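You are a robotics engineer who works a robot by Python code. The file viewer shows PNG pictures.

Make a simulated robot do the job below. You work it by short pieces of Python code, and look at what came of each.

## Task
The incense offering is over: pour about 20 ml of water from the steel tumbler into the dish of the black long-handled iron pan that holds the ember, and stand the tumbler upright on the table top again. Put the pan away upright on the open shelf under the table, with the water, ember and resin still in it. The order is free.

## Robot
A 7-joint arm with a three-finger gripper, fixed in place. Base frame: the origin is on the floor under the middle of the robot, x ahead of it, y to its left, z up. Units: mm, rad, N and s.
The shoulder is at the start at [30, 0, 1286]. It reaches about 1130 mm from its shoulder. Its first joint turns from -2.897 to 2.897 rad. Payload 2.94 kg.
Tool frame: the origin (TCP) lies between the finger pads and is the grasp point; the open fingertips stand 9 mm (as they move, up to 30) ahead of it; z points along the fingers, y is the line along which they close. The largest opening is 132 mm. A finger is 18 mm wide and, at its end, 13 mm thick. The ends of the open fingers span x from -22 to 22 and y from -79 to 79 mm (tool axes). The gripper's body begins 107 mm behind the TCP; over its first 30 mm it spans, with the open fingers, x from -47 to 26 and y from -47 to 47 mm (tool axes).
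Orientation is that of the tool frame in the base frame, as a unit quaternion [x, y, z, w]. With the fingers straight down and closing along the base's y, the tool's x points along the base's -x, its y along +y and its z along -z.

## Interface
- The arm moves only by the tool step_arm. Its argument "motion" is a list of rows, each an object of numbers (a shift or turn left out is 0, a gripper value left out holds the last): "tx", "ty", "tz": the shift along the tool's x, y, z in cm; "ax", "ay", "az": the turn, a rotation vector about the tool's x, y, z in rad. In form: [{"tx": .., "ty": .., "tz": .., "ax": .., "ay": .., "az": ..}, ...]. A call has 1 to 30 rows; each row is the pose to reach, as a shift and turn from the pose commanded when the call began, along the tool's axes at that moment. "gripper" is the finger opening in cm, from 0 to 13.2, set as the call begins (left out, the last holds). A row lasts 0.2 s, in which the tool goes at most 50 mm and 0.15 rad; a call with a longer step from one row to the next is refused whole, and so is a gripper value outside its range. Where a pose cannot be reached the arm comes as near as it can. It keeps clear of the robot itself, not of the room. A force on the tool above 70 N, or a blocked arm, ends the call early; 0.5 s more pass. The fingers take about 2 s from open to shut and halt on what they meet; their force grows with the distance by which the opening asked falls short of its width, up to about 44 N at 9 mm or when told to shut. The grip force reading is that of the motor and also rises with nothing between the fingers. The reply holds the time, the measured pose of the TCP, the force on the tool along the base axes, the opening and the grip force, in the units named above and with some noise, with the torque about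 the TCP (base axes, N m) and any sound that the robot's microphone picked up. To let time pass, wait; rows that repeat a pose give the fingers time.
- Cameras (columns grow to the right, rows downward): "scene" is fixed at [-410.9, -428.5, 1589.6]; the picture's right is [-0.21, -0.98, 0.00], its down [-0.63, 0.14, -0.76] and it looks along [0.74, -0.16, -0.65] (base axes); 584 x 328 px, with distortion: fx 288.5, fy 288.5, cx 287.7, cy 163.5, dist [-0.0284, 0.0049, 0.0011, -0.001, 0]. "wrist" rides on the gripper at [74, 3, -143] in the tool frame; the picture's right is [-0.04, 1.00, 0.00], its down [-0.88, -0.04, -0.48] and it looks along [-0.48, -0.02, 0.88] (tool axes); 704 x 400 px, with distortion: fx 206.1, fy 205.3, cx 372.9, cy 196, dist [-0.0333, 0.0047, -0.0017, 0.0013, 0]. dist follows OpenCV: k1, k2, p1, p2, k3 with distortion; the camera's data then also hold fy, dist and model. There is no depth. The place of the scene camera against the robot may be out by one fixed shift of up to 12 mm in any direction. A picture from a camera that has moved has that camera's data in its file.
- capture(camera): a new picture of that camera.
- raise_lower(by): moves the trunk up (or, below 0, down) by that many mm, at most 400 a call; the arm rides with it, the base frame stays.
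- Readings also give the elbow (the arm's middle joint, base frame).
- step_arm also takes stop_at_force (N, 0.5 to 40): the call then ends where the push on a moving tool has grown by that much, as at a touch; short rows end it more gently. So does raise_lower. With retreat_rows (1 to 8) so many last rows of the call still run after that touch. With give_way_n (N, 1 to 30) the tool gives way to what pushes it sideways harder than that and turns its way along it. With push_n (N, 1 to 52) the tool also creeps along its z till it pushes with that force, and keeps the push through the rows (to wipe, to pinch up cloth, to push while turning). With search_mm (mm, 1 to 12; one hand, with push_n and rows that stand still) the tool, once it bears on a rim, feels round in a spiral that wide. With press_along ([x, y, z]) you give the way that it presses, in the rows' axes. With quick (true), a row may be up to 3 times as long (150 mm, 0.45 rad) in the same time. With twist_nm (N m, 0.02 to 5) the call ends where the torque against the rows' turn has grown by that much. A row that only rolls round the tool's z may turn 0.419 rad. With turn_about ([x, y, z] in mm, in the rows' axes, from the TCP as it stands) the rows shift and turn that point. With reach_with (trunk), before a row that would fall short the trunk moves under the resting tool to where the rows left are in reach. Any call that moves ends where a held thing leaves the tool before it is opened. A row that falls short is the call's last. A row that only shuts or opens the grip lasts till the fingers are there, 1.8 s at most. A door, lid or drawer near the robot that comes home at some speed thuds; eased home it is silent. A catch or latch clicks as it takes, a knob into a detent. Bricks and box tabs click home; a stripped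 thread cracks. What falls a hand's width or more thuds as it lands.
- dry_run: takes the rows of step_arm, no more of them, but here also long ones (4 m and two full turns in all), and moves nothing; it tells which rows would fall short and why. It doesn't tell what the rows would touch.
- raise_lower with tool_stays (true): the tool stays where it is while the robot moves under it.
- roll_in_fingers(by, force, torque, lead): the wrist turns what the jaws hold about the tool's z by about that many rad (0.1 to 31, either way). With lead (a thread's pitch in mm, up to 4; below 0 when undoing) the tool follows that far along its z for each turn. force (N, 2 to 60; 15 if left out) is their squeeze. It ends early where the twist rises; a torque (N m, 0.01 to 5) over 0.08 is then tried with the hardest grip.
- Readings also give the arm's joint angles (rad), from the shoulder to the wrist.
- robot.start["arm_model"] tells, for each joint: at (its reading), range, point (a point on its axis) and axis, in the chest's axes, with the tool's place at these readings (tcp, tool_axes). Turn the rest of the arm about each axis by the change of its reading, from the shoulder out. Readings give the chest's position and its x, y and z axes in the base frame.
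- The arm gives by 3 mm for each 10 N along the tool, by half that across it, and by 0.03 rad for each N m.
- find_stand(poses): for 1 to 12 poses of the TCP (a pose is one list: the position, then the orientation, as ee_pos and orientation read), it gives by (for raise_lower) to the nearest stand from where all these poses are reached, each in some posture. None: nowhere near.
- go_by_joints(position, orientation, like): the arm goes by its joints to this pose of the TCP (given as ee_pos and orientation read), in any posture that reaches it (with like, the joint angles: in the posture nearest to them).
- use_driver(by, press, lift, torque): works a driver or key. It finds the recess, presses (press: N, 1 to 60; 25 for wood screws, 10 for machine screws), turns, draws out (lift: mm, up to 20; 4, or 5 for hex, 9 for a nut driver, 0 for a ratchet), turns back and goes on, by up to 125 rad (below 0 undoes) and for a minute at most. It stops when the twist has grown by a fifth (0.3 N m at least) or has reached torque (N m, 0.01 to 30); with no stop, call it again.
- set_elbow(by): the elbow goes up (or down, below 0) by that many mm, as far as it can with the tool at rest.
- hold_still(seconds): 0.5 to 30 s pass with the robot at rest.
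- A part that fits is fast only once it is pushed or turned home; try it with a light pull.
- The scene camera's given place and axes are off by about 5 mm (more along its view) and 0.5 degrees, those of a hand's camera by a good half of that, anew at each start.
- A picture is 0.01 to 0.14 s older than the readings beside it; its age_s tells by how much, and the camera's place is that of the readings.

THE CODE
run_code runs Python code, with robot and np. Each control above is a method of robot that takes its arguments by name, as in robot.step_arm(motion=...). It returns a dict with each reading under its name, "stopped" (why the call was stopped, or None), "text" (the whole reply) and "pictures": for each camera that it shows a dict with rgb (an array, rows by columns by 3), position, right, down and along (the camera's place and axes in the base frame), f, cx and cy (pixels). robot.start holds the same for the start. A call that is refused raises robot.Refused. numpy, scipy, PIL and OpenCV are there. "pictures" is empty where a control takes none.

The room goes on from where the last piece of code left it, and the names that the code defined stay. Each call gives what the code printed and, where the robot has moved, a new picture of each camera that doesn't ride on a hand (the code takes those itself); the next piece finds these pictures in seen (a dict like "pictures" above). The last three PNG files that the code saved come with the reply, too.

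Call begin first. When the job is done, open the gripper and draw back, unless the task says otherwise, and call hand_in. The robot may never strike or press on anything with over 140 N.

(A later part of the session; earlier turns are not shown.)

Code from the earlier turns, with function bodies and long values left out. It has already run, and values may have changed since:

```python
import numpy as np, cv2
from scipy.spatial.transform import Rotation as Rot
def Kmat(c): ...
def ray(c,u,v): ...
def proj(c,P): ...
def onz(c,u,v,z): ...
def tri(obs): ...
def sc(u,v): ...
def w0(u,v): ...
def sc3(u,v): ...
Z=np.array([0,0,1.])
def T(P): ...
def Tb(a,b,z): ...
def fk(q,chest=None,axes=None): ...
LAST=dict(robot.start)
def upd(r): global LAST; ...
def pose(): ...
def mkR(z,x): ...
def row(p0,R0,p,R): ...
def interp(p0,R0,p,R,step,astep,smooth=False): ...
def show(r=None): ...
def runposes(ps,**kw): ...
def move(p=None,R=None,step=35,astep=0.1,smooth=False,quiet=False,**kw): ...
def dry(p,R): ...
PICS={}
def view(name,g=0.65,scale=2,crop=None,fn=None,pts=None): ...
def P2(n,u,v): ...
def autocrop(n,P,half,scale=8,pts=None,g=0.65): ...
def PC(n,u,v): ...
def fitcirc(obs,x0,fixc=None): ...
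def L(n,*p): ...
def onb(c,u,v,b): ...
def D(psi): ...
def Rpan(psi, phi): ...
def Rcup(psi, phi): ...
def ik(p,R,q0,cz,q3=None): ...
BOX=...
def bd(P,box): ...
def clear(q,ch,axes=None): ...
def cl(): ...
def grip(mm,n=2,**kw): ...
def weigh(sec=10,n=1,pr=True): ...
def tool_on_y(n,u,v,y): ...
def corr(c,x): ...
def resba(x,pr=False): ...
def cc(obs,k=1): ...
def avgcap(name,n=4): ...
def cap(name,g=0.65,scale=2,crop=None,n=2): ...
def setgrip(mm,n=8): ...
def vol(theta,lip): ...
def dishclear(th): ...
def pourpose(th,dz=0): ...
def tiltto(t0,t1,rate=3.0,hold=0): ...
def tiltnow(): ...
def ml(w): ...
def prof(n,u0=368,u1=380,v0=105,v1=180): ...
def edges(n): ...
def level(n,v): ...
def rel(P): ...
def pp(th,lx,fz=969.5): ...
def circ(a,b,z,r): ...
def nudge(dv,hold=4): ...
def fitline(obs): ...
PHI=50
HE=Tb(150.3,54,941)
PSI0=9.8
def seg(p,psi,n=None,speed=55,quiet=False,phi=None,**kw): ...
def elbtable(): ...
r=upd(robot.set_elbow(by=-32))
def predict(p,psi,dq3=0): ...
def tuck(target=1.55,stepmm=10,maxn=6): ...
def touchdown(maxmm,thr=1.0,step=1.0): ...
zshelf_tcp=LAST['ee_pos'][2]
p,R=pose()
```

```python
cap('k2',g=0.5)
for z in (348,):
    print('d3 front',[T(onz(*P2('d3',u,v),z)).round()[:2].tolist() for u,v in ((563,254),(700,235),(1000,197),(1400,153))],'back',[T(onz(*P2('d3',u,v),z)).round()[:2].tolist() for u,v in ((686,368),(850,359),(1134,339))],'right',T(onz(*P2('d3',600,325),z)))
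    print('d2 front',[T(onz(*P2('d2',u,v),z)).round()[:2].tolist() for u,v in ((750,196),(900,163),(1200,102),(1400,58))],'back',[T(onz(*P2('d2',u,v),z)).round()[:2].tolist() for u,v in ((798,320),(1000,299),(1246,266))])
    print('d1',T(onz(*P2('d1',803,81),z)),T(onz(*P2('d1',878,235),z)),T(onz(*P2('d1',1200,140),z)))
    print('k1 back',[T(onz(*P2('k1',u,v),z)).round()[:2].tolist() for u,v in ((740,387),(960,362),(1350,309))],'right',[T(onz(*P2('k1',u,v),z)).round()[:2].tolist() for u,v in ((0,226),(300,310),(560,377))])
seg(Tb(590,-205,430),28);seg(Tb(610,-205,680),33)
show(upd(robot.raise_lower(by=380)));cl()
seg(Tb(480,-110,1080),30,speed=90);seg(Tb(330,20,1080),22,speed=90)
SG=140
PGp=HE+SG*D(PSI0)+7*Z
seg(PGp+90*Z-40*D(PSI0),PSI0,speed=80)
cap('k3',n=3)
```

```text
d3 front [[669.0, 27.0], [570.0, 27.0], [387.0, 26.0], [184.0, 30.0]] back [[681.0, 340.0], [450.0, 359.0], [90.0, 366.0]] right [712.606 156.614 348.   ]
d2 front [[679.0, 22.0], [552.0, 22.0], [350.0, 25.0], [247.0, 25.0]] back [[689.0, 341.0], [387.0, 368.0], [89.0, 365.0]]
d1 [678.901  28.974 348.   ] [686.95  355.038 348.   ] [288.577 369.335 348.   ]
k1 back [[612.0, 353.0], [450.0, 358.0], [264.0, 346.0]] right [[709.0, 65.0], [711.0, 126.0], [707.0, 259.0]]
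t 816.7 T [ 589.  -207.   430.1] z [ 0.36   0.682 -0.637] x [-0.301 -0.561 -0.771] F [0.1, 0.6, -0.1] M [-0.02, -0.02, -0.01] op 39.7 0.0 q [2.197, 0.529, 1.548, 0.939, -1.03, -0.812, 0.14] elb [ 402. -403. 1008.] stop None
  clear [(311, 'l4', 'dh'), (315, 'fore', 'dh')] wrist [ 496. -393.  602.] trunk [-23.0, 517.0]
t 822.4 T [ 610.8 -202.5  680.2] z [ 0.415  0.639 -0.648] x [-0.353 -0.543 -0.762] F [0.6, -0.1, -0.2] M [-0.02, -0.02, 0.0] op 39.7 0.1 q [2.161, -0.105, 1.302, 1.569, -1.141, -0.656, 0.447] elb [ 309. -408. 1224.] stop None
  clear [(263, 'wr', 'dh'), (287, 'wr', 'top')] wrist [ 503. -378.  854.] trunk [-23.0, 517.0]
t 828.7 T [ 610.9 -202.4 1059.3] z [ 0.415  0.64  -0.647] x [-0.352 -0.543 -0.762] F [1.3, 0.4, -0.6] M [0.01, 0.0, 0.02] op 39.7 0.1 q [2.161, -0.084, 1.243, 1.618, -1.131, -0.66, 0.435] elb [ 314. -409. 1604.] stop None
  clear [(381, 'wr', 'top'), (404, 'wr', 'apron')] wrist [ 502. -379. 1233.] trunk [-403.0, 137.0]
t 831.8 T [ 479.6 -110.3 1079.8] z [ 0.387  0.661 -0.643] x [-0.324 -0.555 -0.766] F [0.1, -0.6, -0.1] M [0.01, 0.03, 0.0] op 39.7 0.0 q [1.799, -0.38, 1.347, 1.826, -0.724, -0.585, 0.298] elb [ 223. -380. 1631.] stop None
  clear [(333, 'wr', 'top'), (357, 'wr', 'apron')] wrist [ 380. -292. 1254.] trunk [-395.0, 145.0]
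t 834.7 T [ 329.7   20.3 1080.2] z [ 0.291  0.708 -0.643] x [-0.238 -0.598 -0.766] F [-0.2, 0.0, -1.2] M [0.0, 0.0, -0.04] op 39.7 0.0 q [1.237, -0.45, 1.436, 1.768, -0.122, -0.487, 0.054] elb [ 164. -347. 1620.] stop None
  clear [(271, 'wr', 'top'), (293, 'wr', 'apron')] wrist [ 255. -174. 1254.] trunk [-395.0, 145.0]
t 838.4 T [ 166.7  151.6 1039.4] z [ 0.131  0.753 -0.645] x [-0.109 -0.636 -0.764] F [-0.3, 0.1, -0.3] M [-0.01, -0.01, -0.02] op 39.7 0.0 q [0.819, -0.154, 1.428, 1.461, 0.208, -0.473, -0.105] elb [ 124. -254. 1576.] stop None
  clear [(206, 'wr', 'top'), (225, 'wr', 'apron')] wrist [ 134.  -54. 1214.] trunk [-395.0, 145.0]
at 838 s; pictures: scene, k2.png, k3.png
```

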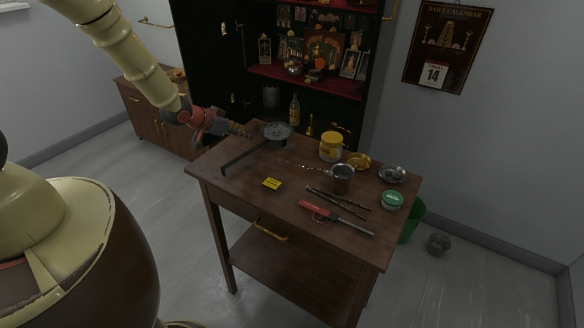

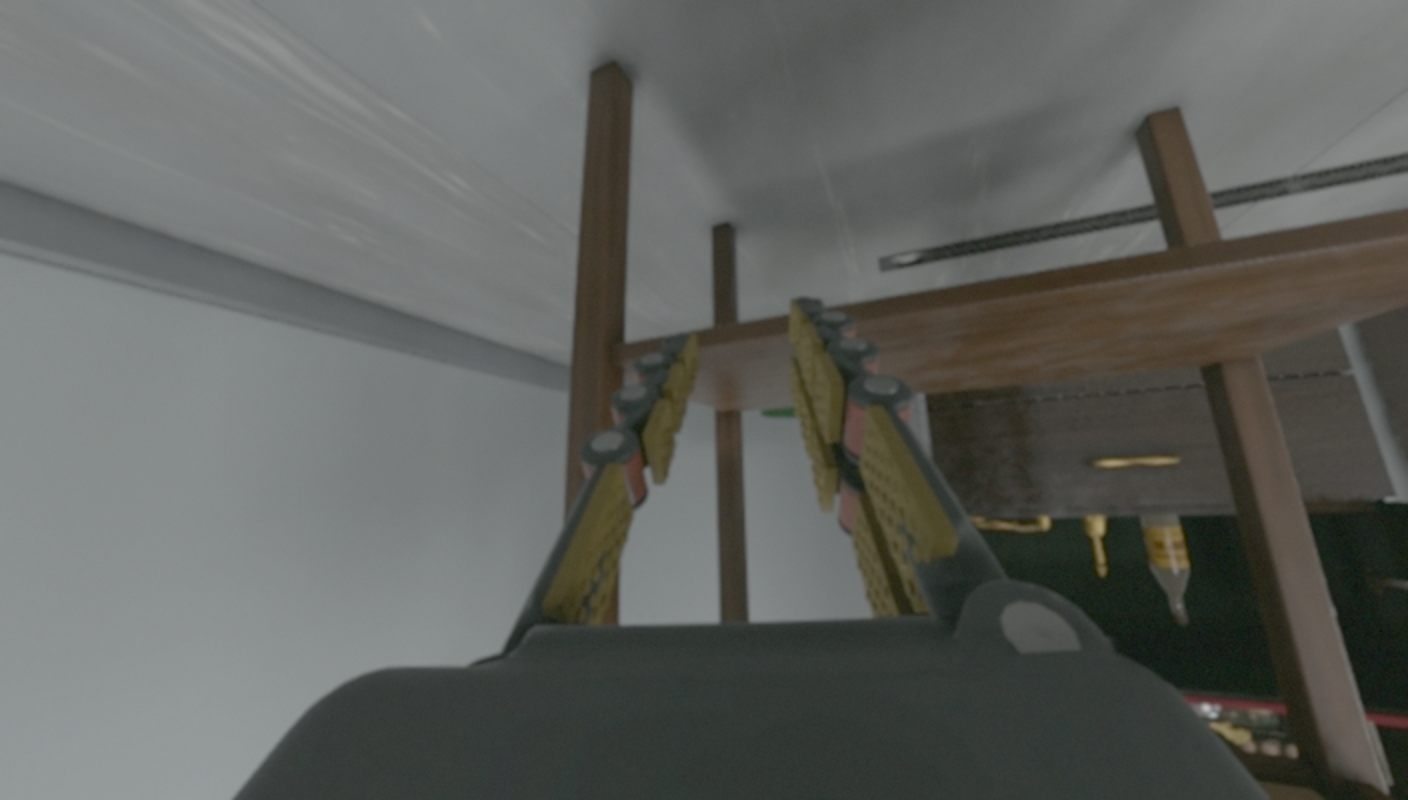

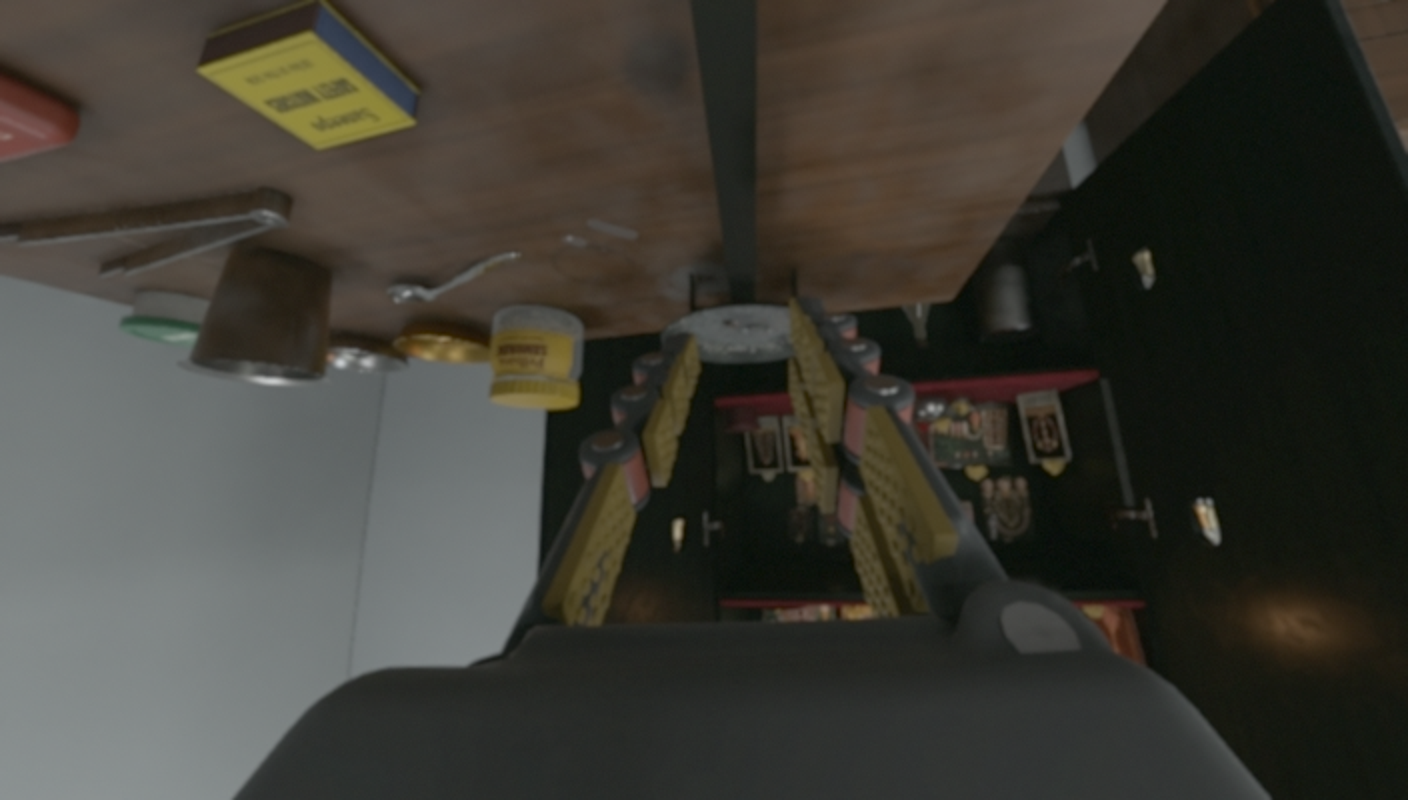

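```python
BOX['shelf']=([45,25,328],[712,368,348])
seg(PGp+25*Z,PSI0)
seg(PGp+6*Z,PSI0,stop_at_force=4)
avgcap('k4',3)
hl=np.array([HE+s*D(PSI0)+y*np.cross(D(PSI0),Z)+1.5*Z for s in range(20,220,10) for y in (-9,9)])
view('k4',pts=hl)
touchdown(20,1.0,1.5);show()
ztab_tcp=LAST['ee_pos'][2]
```

```text
t 840.5 T [173.8 192.  972.6] z [ 0.128  0.758 -0.64 ] x [-0.113 -0.63  -0.768] F [-0.1, 0.3, -0.6] M [0.01, 0.01, -0.02] op 39.7 0.1 q [0.833, 0.096, 1.447, 1.236, 0.162, -0.52, -0.066] elb [ 128. -199. 1515.] stop None
  clear [(139, 'wr', 'top'), (157, 'wr', 'apron')] wrist [ 142.  -15. 1147.] trunk [-395.0, 145.0]
t 842.3 T [174.1 192.9 953.3] z [ 0.134  0.755 -0.641] x [-0.103 -0.633 -0.767] F [-0.3, 0.4, -1.0] M [0.03, -0.01, 0.01] op 39.7 0.0 q [0.831, 0.147, 1.45, 1.204, 0.178, -0.539, -0.084] elb [ 130. -190. 1506.] stop None
  clear [(121, 'wr', 'top'), (139, 'wr', 'apron')] wrist [ 141.  -14. 1129.] trunk [-395.0, 145.0]
[173.8 192.2 951.9] [0.22, -0.05, 0.01]
[174.5 192.3 950.6] [0.06, 0.09, -0.27]
[175.  191.7 949.4] [-0.25, 0.11, -0.25]
[174.9 192.  948. ] [0.03, -0.48, -0.04]
[173.7 192.8 945.9] [0.04, 0.19, 0.19]
[174.4 193.9 944.4] [-1.14, 0.95, 1.58]
t 847.7 T [174.4 193.9 944.4] z [ 0.135  0.754 -0.643] x [-0.105 -0.634 -0.766] F [-1.1, 0.5, 2.2] M [0.0, -0.03, 0.0] op 39.7 0.1 q [0.829, 0.173, 1.452, 1.185, 0.173, -0.548, -0.08] elb [ 129. -188. 1499.] stop None
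at 848 s; pictures: scene, k4.png
```

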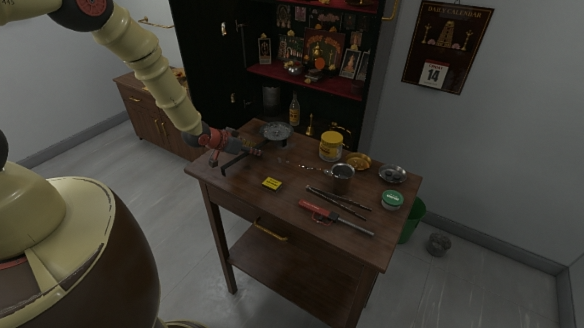

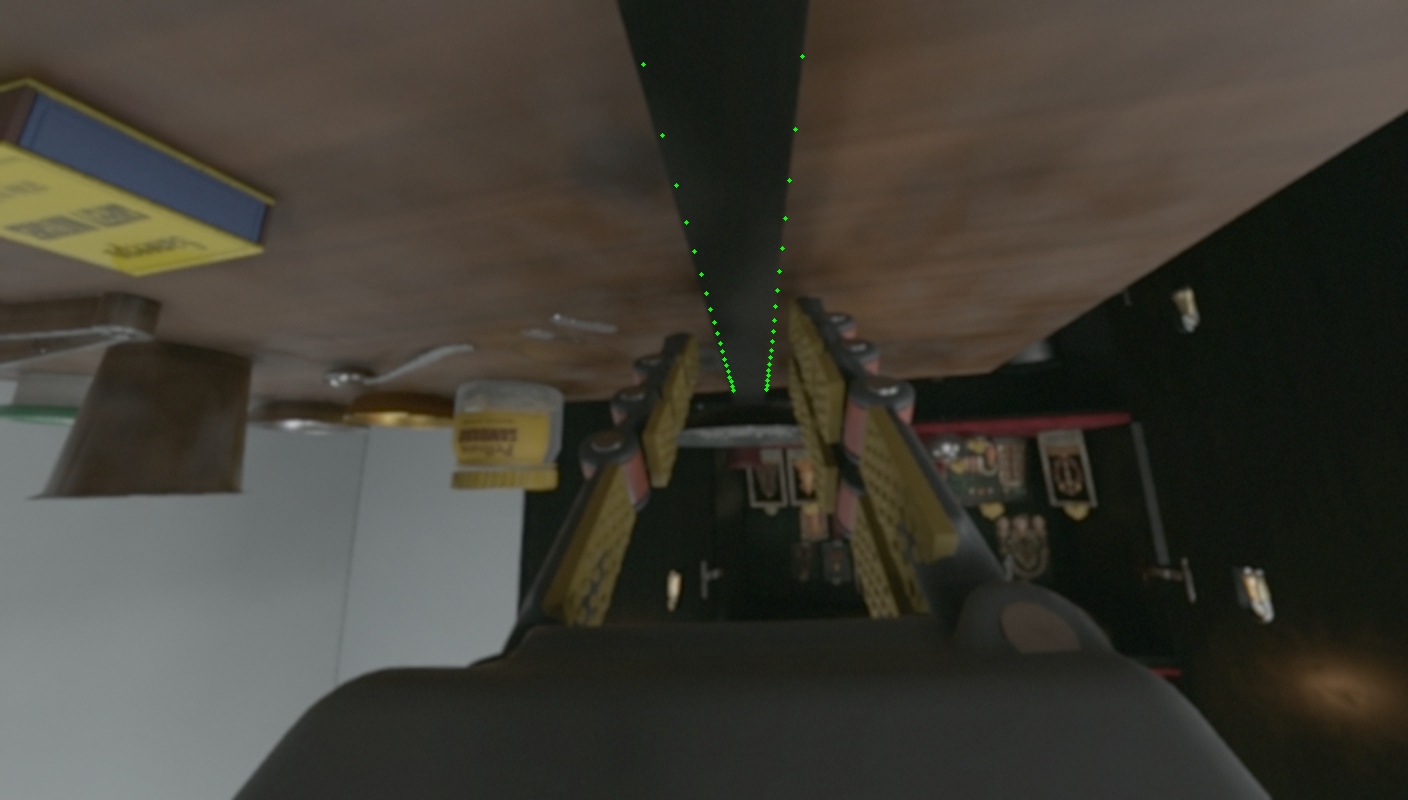

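```python
PGp[2]=949.0
move(PGp,Rpan(PSI0,PHI),step=3)
setgrip(26,5);setgrip(19,5)
avgcap('l0',3)
setgrip(0,8)
print(weigh(3,1));show()
avgcap('l1',3);view('l1',crop=(250,100,500,300),scale=5)
PICS['S3']=robot.capture(camera='scene')['pictures']['scene'];view('S3',crop=(190,100,310,190),scale=9)
```

```text
t 848.6 T [174.2 189.8 948.8] z [ 0.127  0.755 -0.644] x [-0.113 -0.633 -0.765] F [-0.4, 0.7, 0.0] M [0.02, 0.02, 0.01] op 39.7 0.1 q [0.834, 0.157, 1.456, 1.196, 0.15, -0.546, -0.054] elb [ 131. -189. 1503.] stop None
t 850.1 T [173.9 189.9 948.8] z [ 0.128  0.754 -0.645] x [-0.113 -0.635 -0.764] F [-0.2, -0.9, -1.0] M [0.0, 0.03, -0.01] op 25.4 0.0 q [0.834, 0.157, 1.456, 1.197, 0.152, -0.545, -0.056] elb [ 131. -189. 1503.] stop None
  mean [-0.03, 0.05, 0.04]
t 851.7 T [174.4 190.1 948.9] z [ 0.125  0.753 -0.646] x [-0.112 -0.636 -0.764] F [0.6, -0.6, -0.6] M [-0.02, -0.02, 0.05] op 18.8 0.4 q [0.836, 0.155, 1.456, 1.197, 0.148, -0.543, -0.054] elb [ 132. -189. 1499.] stop None
  mean [0.58, -0.11, -0.1]
t 854.5 T [174.  190.1 948.9] z [ 0.125  0.753 -0.646] x [-0.112 -0.636 -0.764] F [-0.6, -0.5, 0.1] M [-0.08, -0.04, 0.04] op 18.8 43.4 q [0.834, 0.157, 1.454, 1.197, 0.15, -0.541, -0.056] elb [ 132. -189. 1499.] stop None
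  mean [0.11, -0.22, 0.31]
[[0.19, 0.26, 0.12]] mean [0.19, 0.26, 0.12]
[0.19 0.26 0.12]
t 857.5 T [174.  190.3 948.9] z [ 0.125  0.753 -0.646] x [-0.112 -0.636 -0.764] F [-1.1, 0.3, 0.6] M [0.0, 0.04, 0.03] op 18.8 43.1 q [0.834, 0.157, 1.454, 1.197, 0.15, -0.541, -0.056] elb [ 132. -189. 1499.] stop None
at 858 s; pictures: scene, l1.png, S3.png
```

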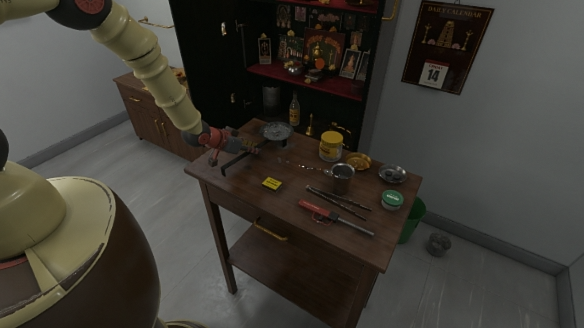

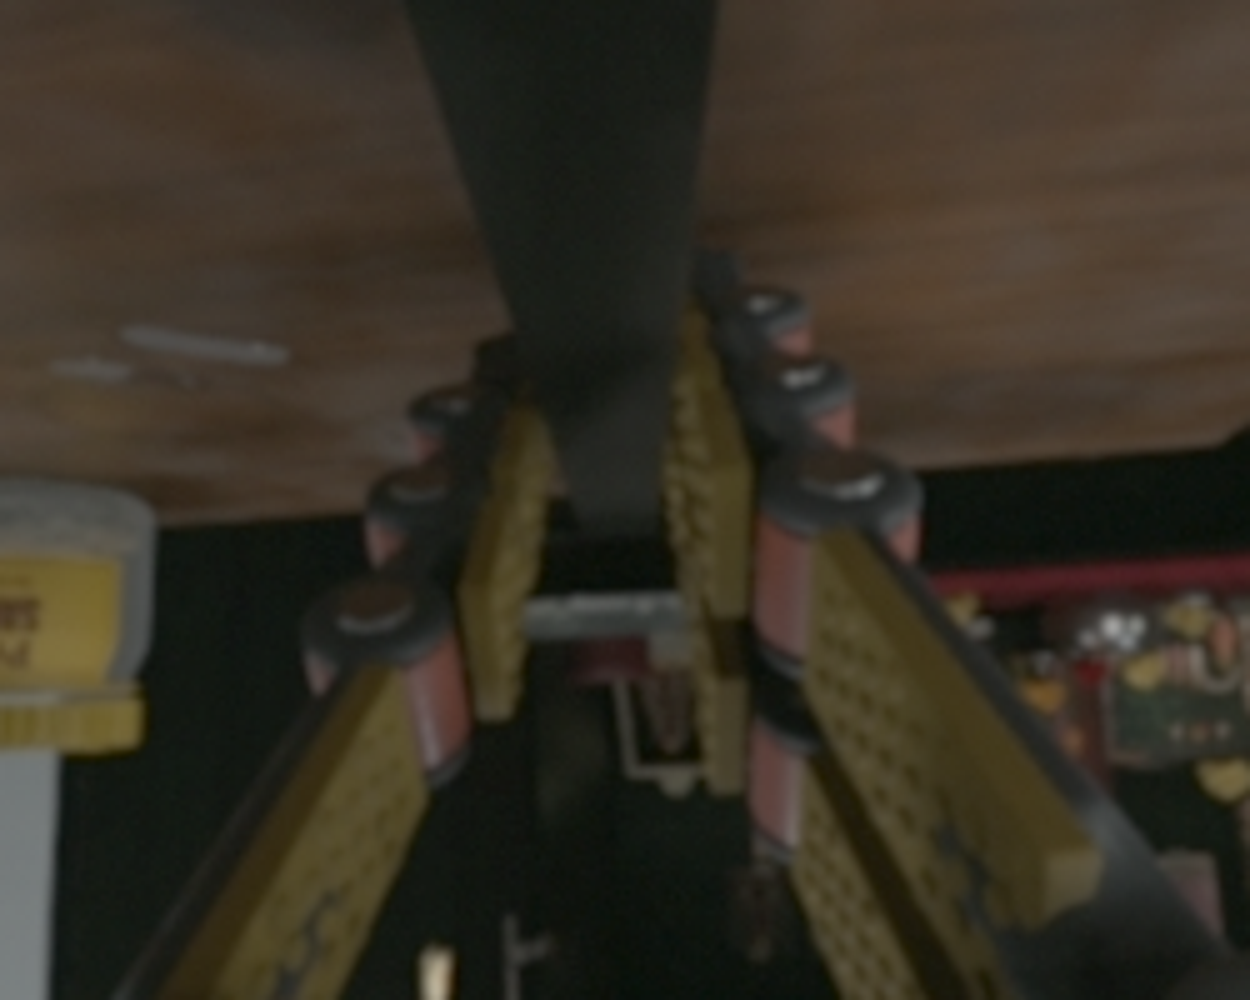

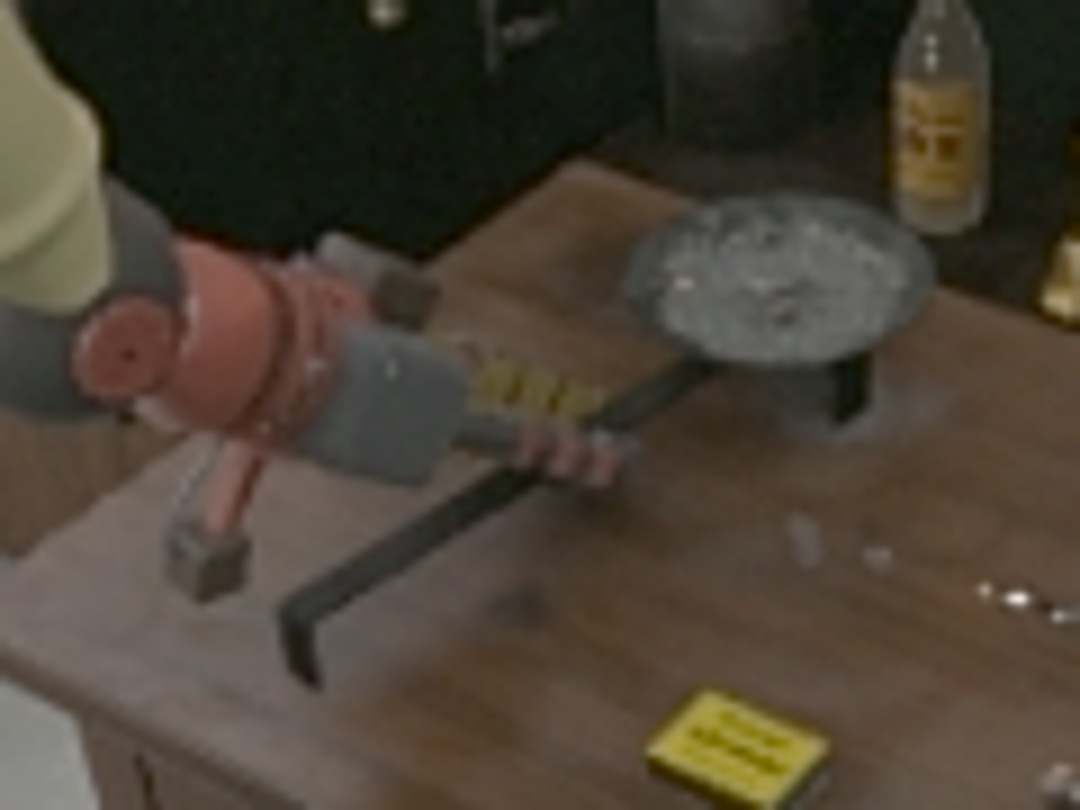

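```python
pP,RP=pose()
def dishrow(n):
    im=PICS[n]['rgb'].mean(2)[205:245,360:378].mean(1)
    return im
def shift(n,ref='l1'):
    a=dishrow(ref);b=dishrow(n);x=np.arange(len(a));best=[]
    for s in np.arange(-8,8,0.05):
        bb=np.interp(x+s,x,b);k=slice(8,22);best.append((np.corrcoef(a[k],bb[k])[0,1],s))
    return [round(float(v),3) for v in max(best)]
seg(pP+8*Z,PSI0,n=8)
avgcap('l2',3);print(shift('l2'))
weigh(10,1);show()
avgcap('l3',3);print(shift('l3'))
weigh(20,1);show()
avgcap('l4',3);print(shift('l4'))
view('l4',crop=(250,100,500,300),scale=5)
PICS['S4']=robot.capture(camera='scene')['pictures']['scene'];view('S4',crop=(190,100,310,190),scale=9)
```

```text
t 859.5 T [174.4 191.  957.3] z [ 0.129  0.753 -0.645] x [-0.105 -0.636 -0.764] F [0.7, 0.5, -4.2] M [0.25, 0.22, -0.04] op 18.8 43.5 q [0.833, 0.134, 1.449, 1.216, 0.164, -0.536, -0.075] elb [ 130. -194. 1506.] stop None
  clear [(124, 'wr', 'top'), (142, 'wr', 'apron')] wrist [ 143.  -15. 1132.] trunk [-395.0, 145.0]
[1.0, 0.05]
[[0.03, -0.06, -3.47]] mean [0.03, -0.06, -3.47]
t 869.5 T [174.3 190.8 956.3] z [ 0.128  0.757 -0.64 ] x [-0.107 -0.631 -0.768] F [-0.3, -0.2, -3.4] M [0.29, 0.22, -0.01] op 18.8 43.3 q [0.834, 0.134, 1.454, 1.216, 0.154, -0.546, -0.063] elb [ 129. -194. 1508.] stop None
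[0.999, -0.15]
[[-0.04, 0.01, -3.48]] mean [-0.04, 0.01, -3.48]
t 889.5 T [174.3 190.8 956.3] z [ 0.128  0.757 -0.64 ] x [-0.107 -0.631 -0.768] F [-0.2, -0.8, -4.4] M [0.28, 0.17, 0.0] op 18.8 42.9 q [0.834, 0.134, 1.454, 1.216, 0.154, -0.546, -0.063] elb [ 129. -194. 1508.] stop None
[0.997, -0.35]
at 889 s; pictures: scene, l4.png, S4.png
```

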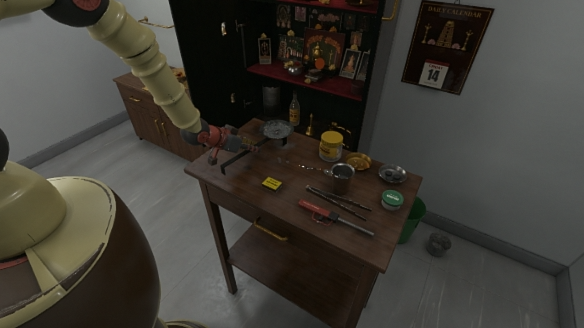

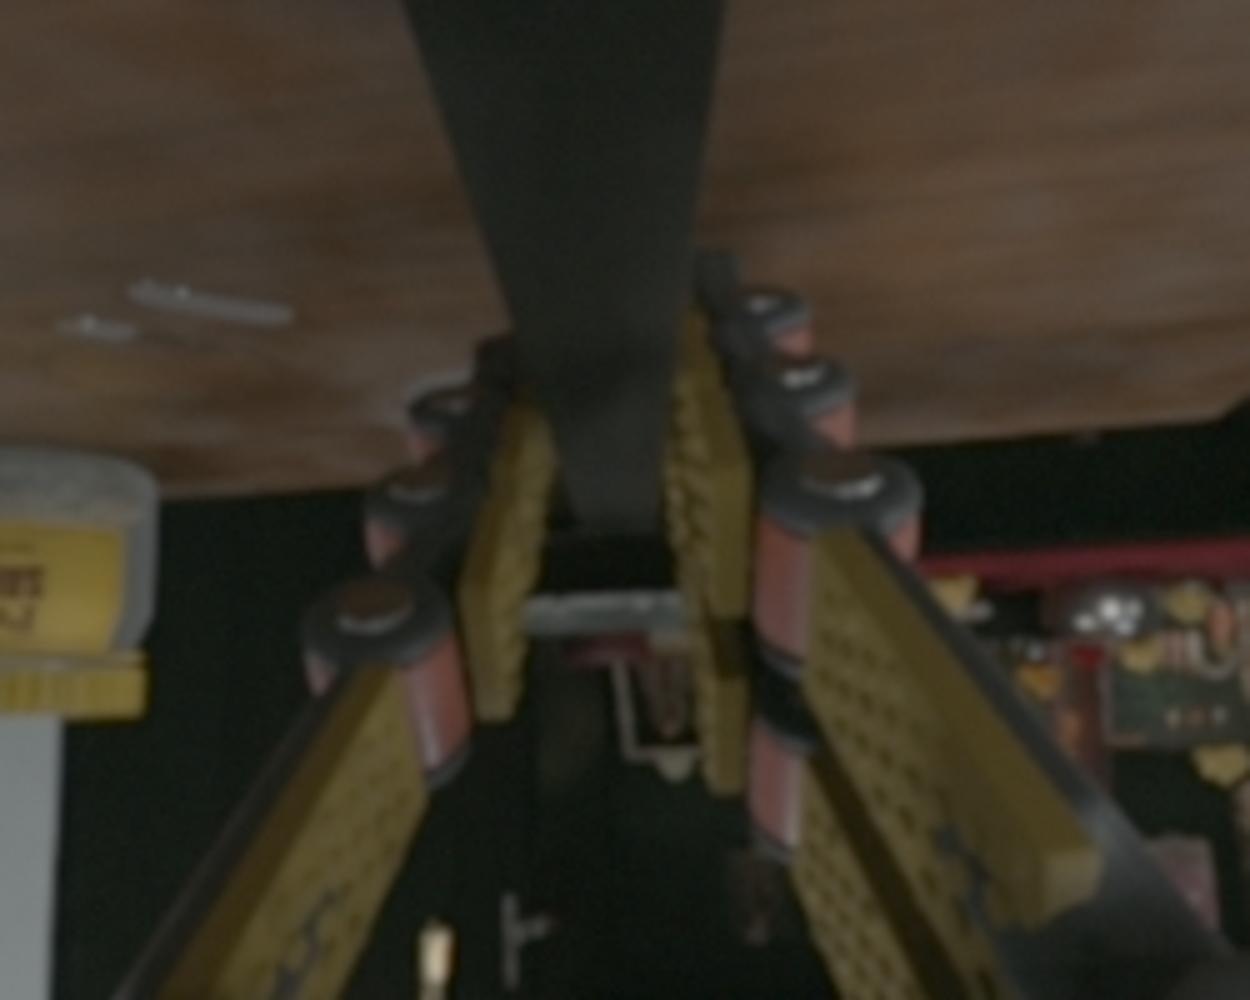

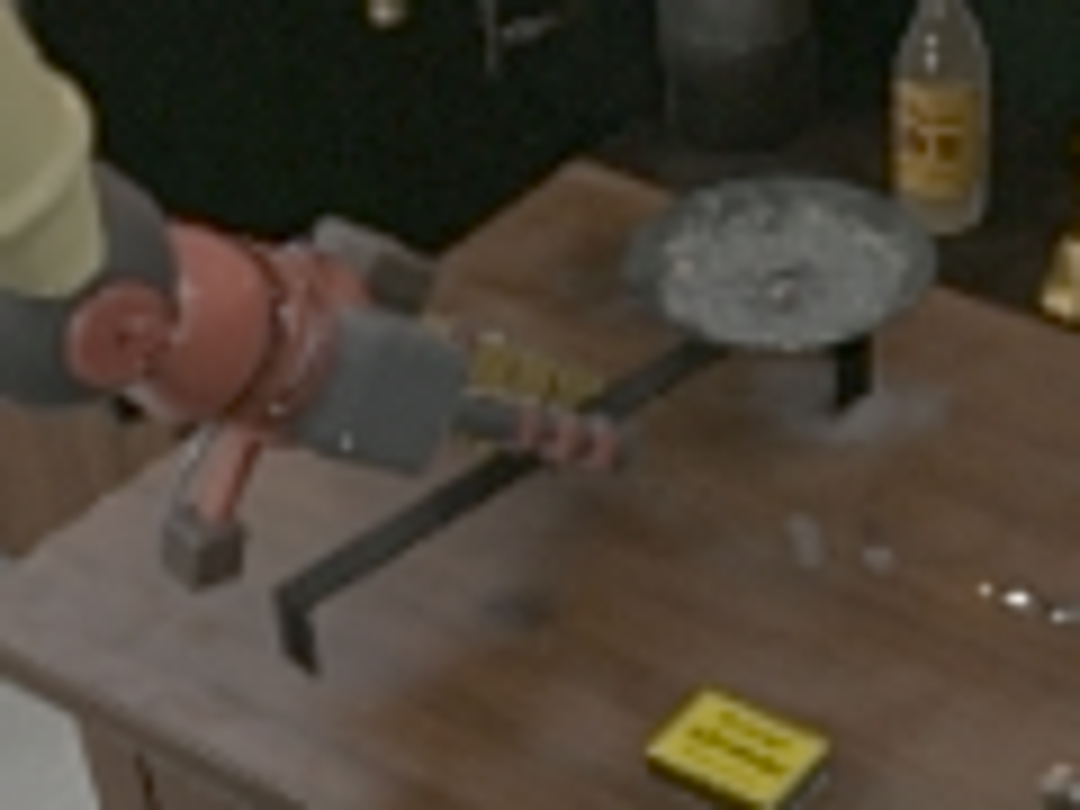

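```python
show(upd(robot.raise_lower(by=30)));avgcap('l5',3);print(shift('l5'))
show(upd(robot.raise_lower(by=-28)));avgcap('l6',3);print(shift('l6'))
p,R=pose()
runposes([(p+20*Z,R),(p+20*Z,R),(p+2*Z,R),(p+2*Z,R)]);show()
avgcap('l7',3);print(shift('l7'))
PICS['S5']=robot.capture(camera='scene')['pictures']['scene'];view('S5',crop=(190,100,310,190),scale=9)
```

```text
t 890.5 T [174.5 190.4 985.9] z [ 0.128  0.757 -0.64 ] x [-0.107 -0.631 -0.768] F [-0.3, 0.0, -2.4] M [0.28, 0.18, -0.01] op 18.8 43.0 q [0.834, 0.126, 1.454, 1.222, 0.155, -0.543, -0.063] elb [ 133. -193. 1536.] stop None
[0.996, -0.35]
t 891.5 T [175.4 190.5 959.7] z [ 0.128  0.757 -0.64 ] x [-0.107 -0.631 -0.768] F [-0.2, 0.5, -3.7] M [0.23, 0.15, 0.0] op 18.8 43.1 q [0.834, 0.127, 1.456, 1.215, 0.155, -0.541, -0.065] elb [ 132. -194. 1508.] stop None
[0.996, -0.3]
t 893.5 T [173.9 190.6 960.5] z [ 0.128  0.757 -0.64 ] x [-0.107 -0.631 -0.768] F [0.7, 0.1, -3.1] M [0.26, 0.22, 0.02] op 18.8 43.6 q [0.834, 0.126, 1.452, 1.222, 0.157, -0.541, -0.066] elb [ 130. -193. 1507.] stop None
[0.996, -0.35]
at 893 s; pictures: scene, S5.png
```

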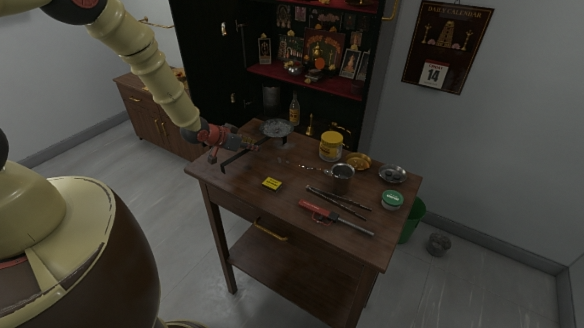

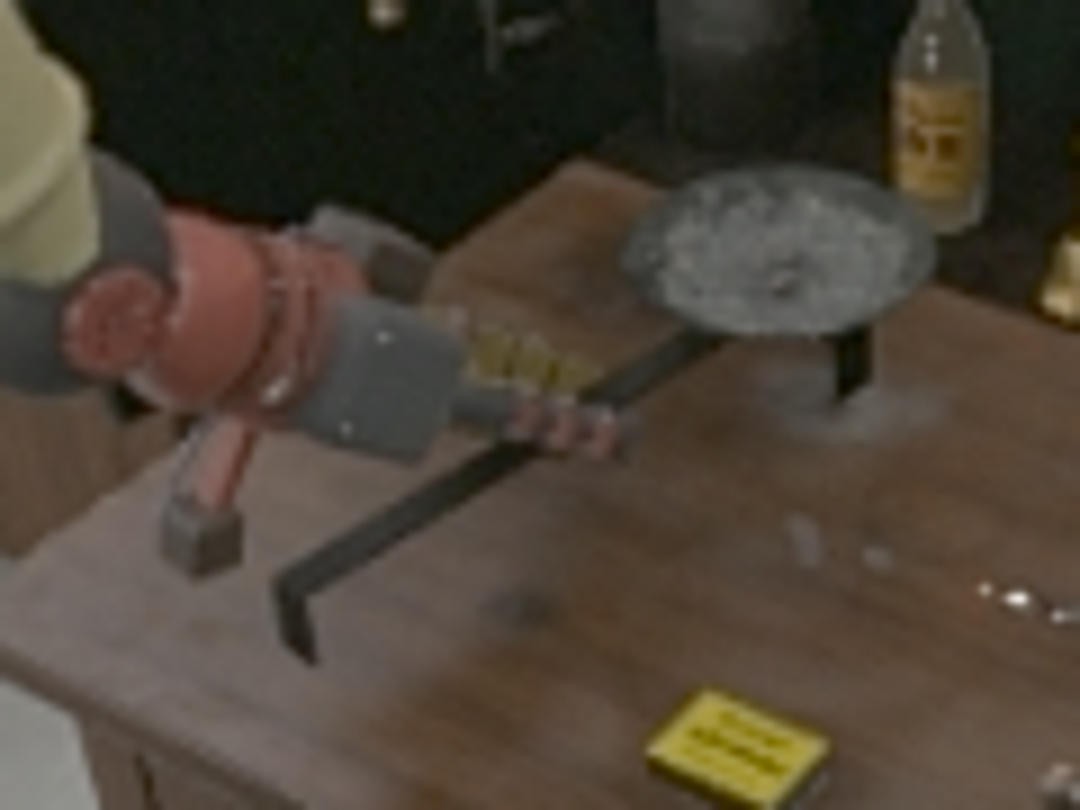

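```python
def hw(n):
    im=PICS[n]['rgb'][20:40].mean(0);g=np.gradient(im[:,0])
    l=290+np.argmin(g[290:360]);r=370+np.argmax(g[370:430])
    def sub(i,sg):
        k=np.arange(i-2,i+3);w=np.maximum(sg*g[k],0);return round(float((k*w).sum()/w.sum()),2)
    return sub(l,-1),sub(r,1)
print([ (n,hw(n)) for n in ('l1','l2','l4','l7')])
def chk(n):
    avgcap(n,2);print('  sag',shift(n),hw(n))
    if LAST['stopped']: raise RuntimeError('stopped')
p,R=pose()
seg(np.array([p[0],p[1],1065.]),PSI0,speed=40);chk('m0')
seg(Tb(330,20,1065),22,speed=45);chk('m1')
seg(Tb(480,-110,1065),30,speed=45);chk('m2')
seg(Tb(610,-215,1065),33,speed=40);chk('m3')
view('m3',g=0.55)
PICS['S6']=robot.capture(camera='scene')['pictures']['scene'];view('S6',crop=(240,170,460,328),scale=6)
```

```text
[('l1', (306.88, 402.02)), ('l2', (306.9, 402.13)), ('l4', (305.1, 404.24)), ('l7', (305.02, 404.83))]
t 896.6 T [ 173.5  190.6 1066.9] z [ 0.133  0.759 -0.637] x [-0.11  -0.628 -0.771] F [0.0, 1.1, -2.1] M [0.29, 0.19, -0.02] op 18.8 43.2 q [0.829, -0.11, 1.351, 1.415, 0.23, -0.403, -0.136] elb [ 126. -245. 1585.] stop None
  clear [(233, 'wr', 'top'), (251, 'wr', 'apron')] wrist [ 141.  -17. 1241.] trunk [-393.0, 147.0]
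  sag [0.996, -0.4] (305.04, 404.88)
t 902.4 T [ 331.5   21.1 1065.5] z [ 0.283  0.709 -0.646] x [-0.241 -0.599 -0.764] F [-0.3, 0.6, -3.2] M [0.32, 0.11, 0.02] op 18.8 43.7 q [1.248, -0.393, 1.417, 1.766, -0.148, -0.522, 0.07] elb [ 170. -332. 1612.] stop None
  clear [(257, 'wr', 'top'), (280, 'wr', 'apron')] wrist [ 258. -173. 1240.] trunk [-393.0, 147.0]
  sag [0.913, -1.0] (306.93, 405.07)
t 907.7 T [ 478.5 -111.1 1066. ] z [ 0.385  0.659 -0.646] x [-0.32  -0.561 -0.763] F [0.6, 0.1, -3.2] M [0.37, 0.08, -0.06] op 18.8 43.1 q [1.803, -0.318, 1.318, 1.84, -0.689, -0.616, 0.243] elb [ 235. -372. 1622.] stop None
  clear [(324, 'wr', 'top'), (347, 'wr', 'apron')] wrist [ 379. -293. 1241.] trunk [-393.0, 147.0]
  sag [0.922, 7.0] (305.89, 405.12)
t 912.9 T [ 610.4 -214.7 1062.8] z [ 0.418  0.641 -0.644] x [-0.355 -0.537 -0.765] F [0.6, -0.4, -3.0] M [0.36, 0.1, 0.01] op 18.8 42.8 q [2.194, -0.042, 1.136, 1.707, -1.138, -0.684, 0.412] elb [ 323. -413. 1610.] stop None
  clear [(392, 'wr', 'top'), (415, 'wr', 'apron')] wrist [ 501. -391. 1236.] trunk [-388.0, 152.0]
  sag [0.918, 6.95] (305.03, 405.74)
at 913 s; pictures: scene, m3.png, S6.png
```

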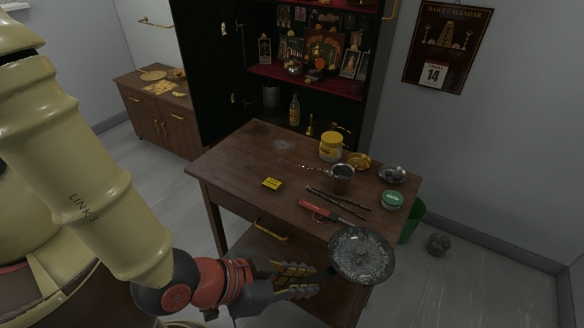

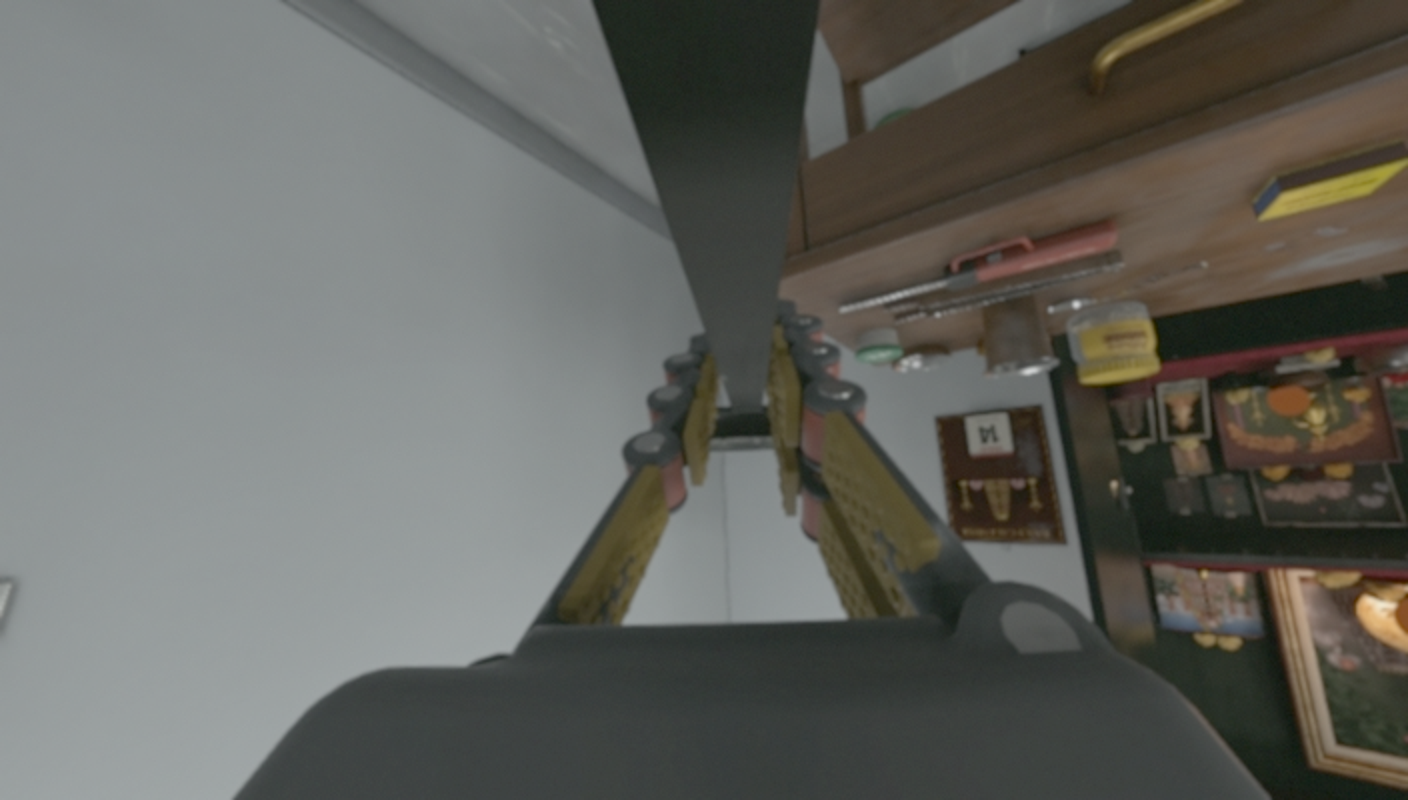

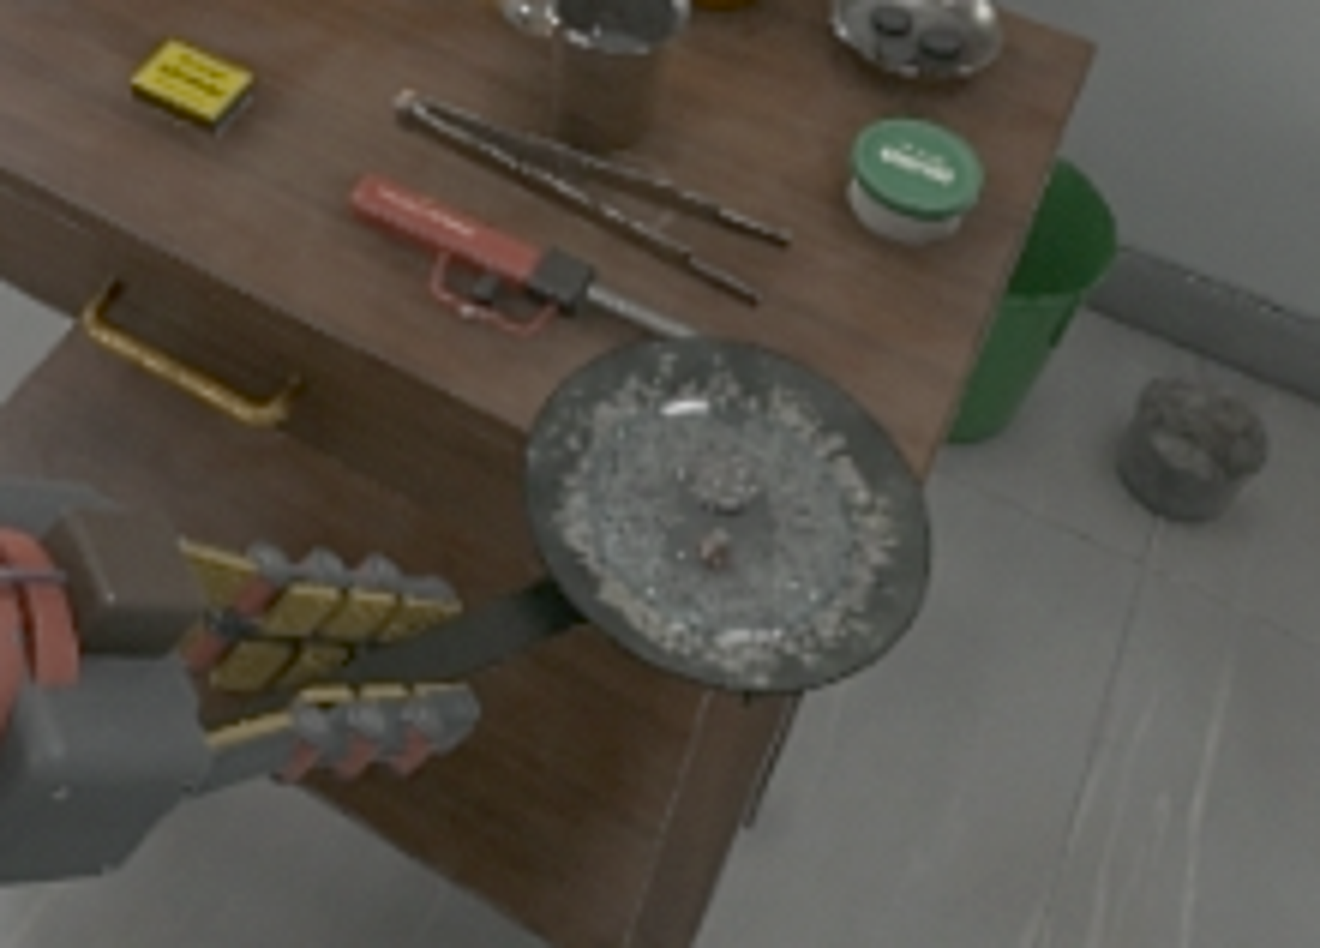

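```python
def panpos():
    p,R=pose();d=R[:,2].copy();d[2]=0;d/=np.linalg.norm(d)
    print('  dish',T(p+130*d).round(),'foot',T(p-138*d).round())
panpos()
show(upd(robot.raise_lower(by=LAST['trunk travel left (down, up)'][0])));cl();chk('n0')
seg(Tb(580,-215,560),30,speed=40);chk('n1')
seg(Tb(520,-175,435),24,speed=40);chk('n2');panpos()
seg(Tb(490,-120,425),20,speed=35);chk('n3');panpos()
view('n3',g=0.5)
PICS['S7']=robot.capture(camera='scene')['pictures']['scene'];view('S7',crop=(200,200,400,328),scale=6,g=0.5)
```

```text
dish [ 681. -106. 1063.] foot [ 535. -330. 1063.]
t 918.6 T [ 609.6 -215.2  677.3] z [ 0.418  0.641 -0.644] x [-0.355 -0.537 -0.765] F [-1.1, -0.4, -3.5] M [0.33, 0.04, -0.02] op 18.8 43.8 q [2.194, -0.065, 1.189, 1.669, -1.147, -0.679, 0.426] elb [ 318. -415. 1227.] stop None
  clear [(276, 'wr', 'dh'), (301, 'wr', 'top')] wrist [ 500. -392.  849.] trunk [0.0, 540.0]
  sag [0.924, 6.85] (304.14, 405.82)
t 922.5 T [ 580.6 -216.1  558.9] z [ 0.38   0.666 -0.641] x [-0.322 -0.554 -0.767] F [0.0, -0.1, -3.6] M [0.29, 0.11, 0.0] op 18.8 43.6 q [2.201, 0.15, 1.365, 1.466, -1.026, -0.784, 0.18] elb [ 370. -411. 1134.] stop None
  clear [(301, 'wr', 'dh'), (317, 'fore', 'dh')] wrist [ 481. -397.  732.] trunk [-6.0, 534.0]
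  sag [0.919, 6.9] (304.1, 405.88)
t 927.0 T [ 519.8 -175.4  434.2] z [ 0.314  0.697 -0.645] x [-0.261 -0.59  -0.764] F [-0.6, 0.4, -4.2] M [0.31, 0.15, 0.02] op 18.8 43.8 q [2.087, 0.468, 1.463, 1.223, -0.881, -0.88, -0.021] elb [ 400. -373. 1022.] stop None
  clear [(277, 'l4', 'dh'), (281, 'fore', 'dh')] wrist [ 439. -364.  607.] trunk [-6.0, 534.0]
  sag [0.923, 6.55] (304.05, 406.07)
  dish [573. -57. 434.] foot [ 463. -301.  434.]
t 929.4 T [ 489.7 -118.5  424.1] z [ 0.26   0.721 -0.642] x [-0.221 -0.603 -0.767] F [-0.1, -0.4, -3.6] M [0.29, 0.11, 0.01] op 18.8 43.3 q [1.934, 0.504, 1.464, 1.19, -0.803, -0.89, -0.016] elb [ 388. -323. 1011.] stop None
  clear [(226, 'l4', 'dh'), (231, 'fore', 'dh')] wrist [ 423. -315.  596.] trunk [-6.0, 534.0]
  sag [0.923, 6.4] (289.53, 406.13)
  dish [534.   4. 424.] foot [ 443. -248.  424.]
at 929 s; pictures: scene, n3.png, S7.png
```

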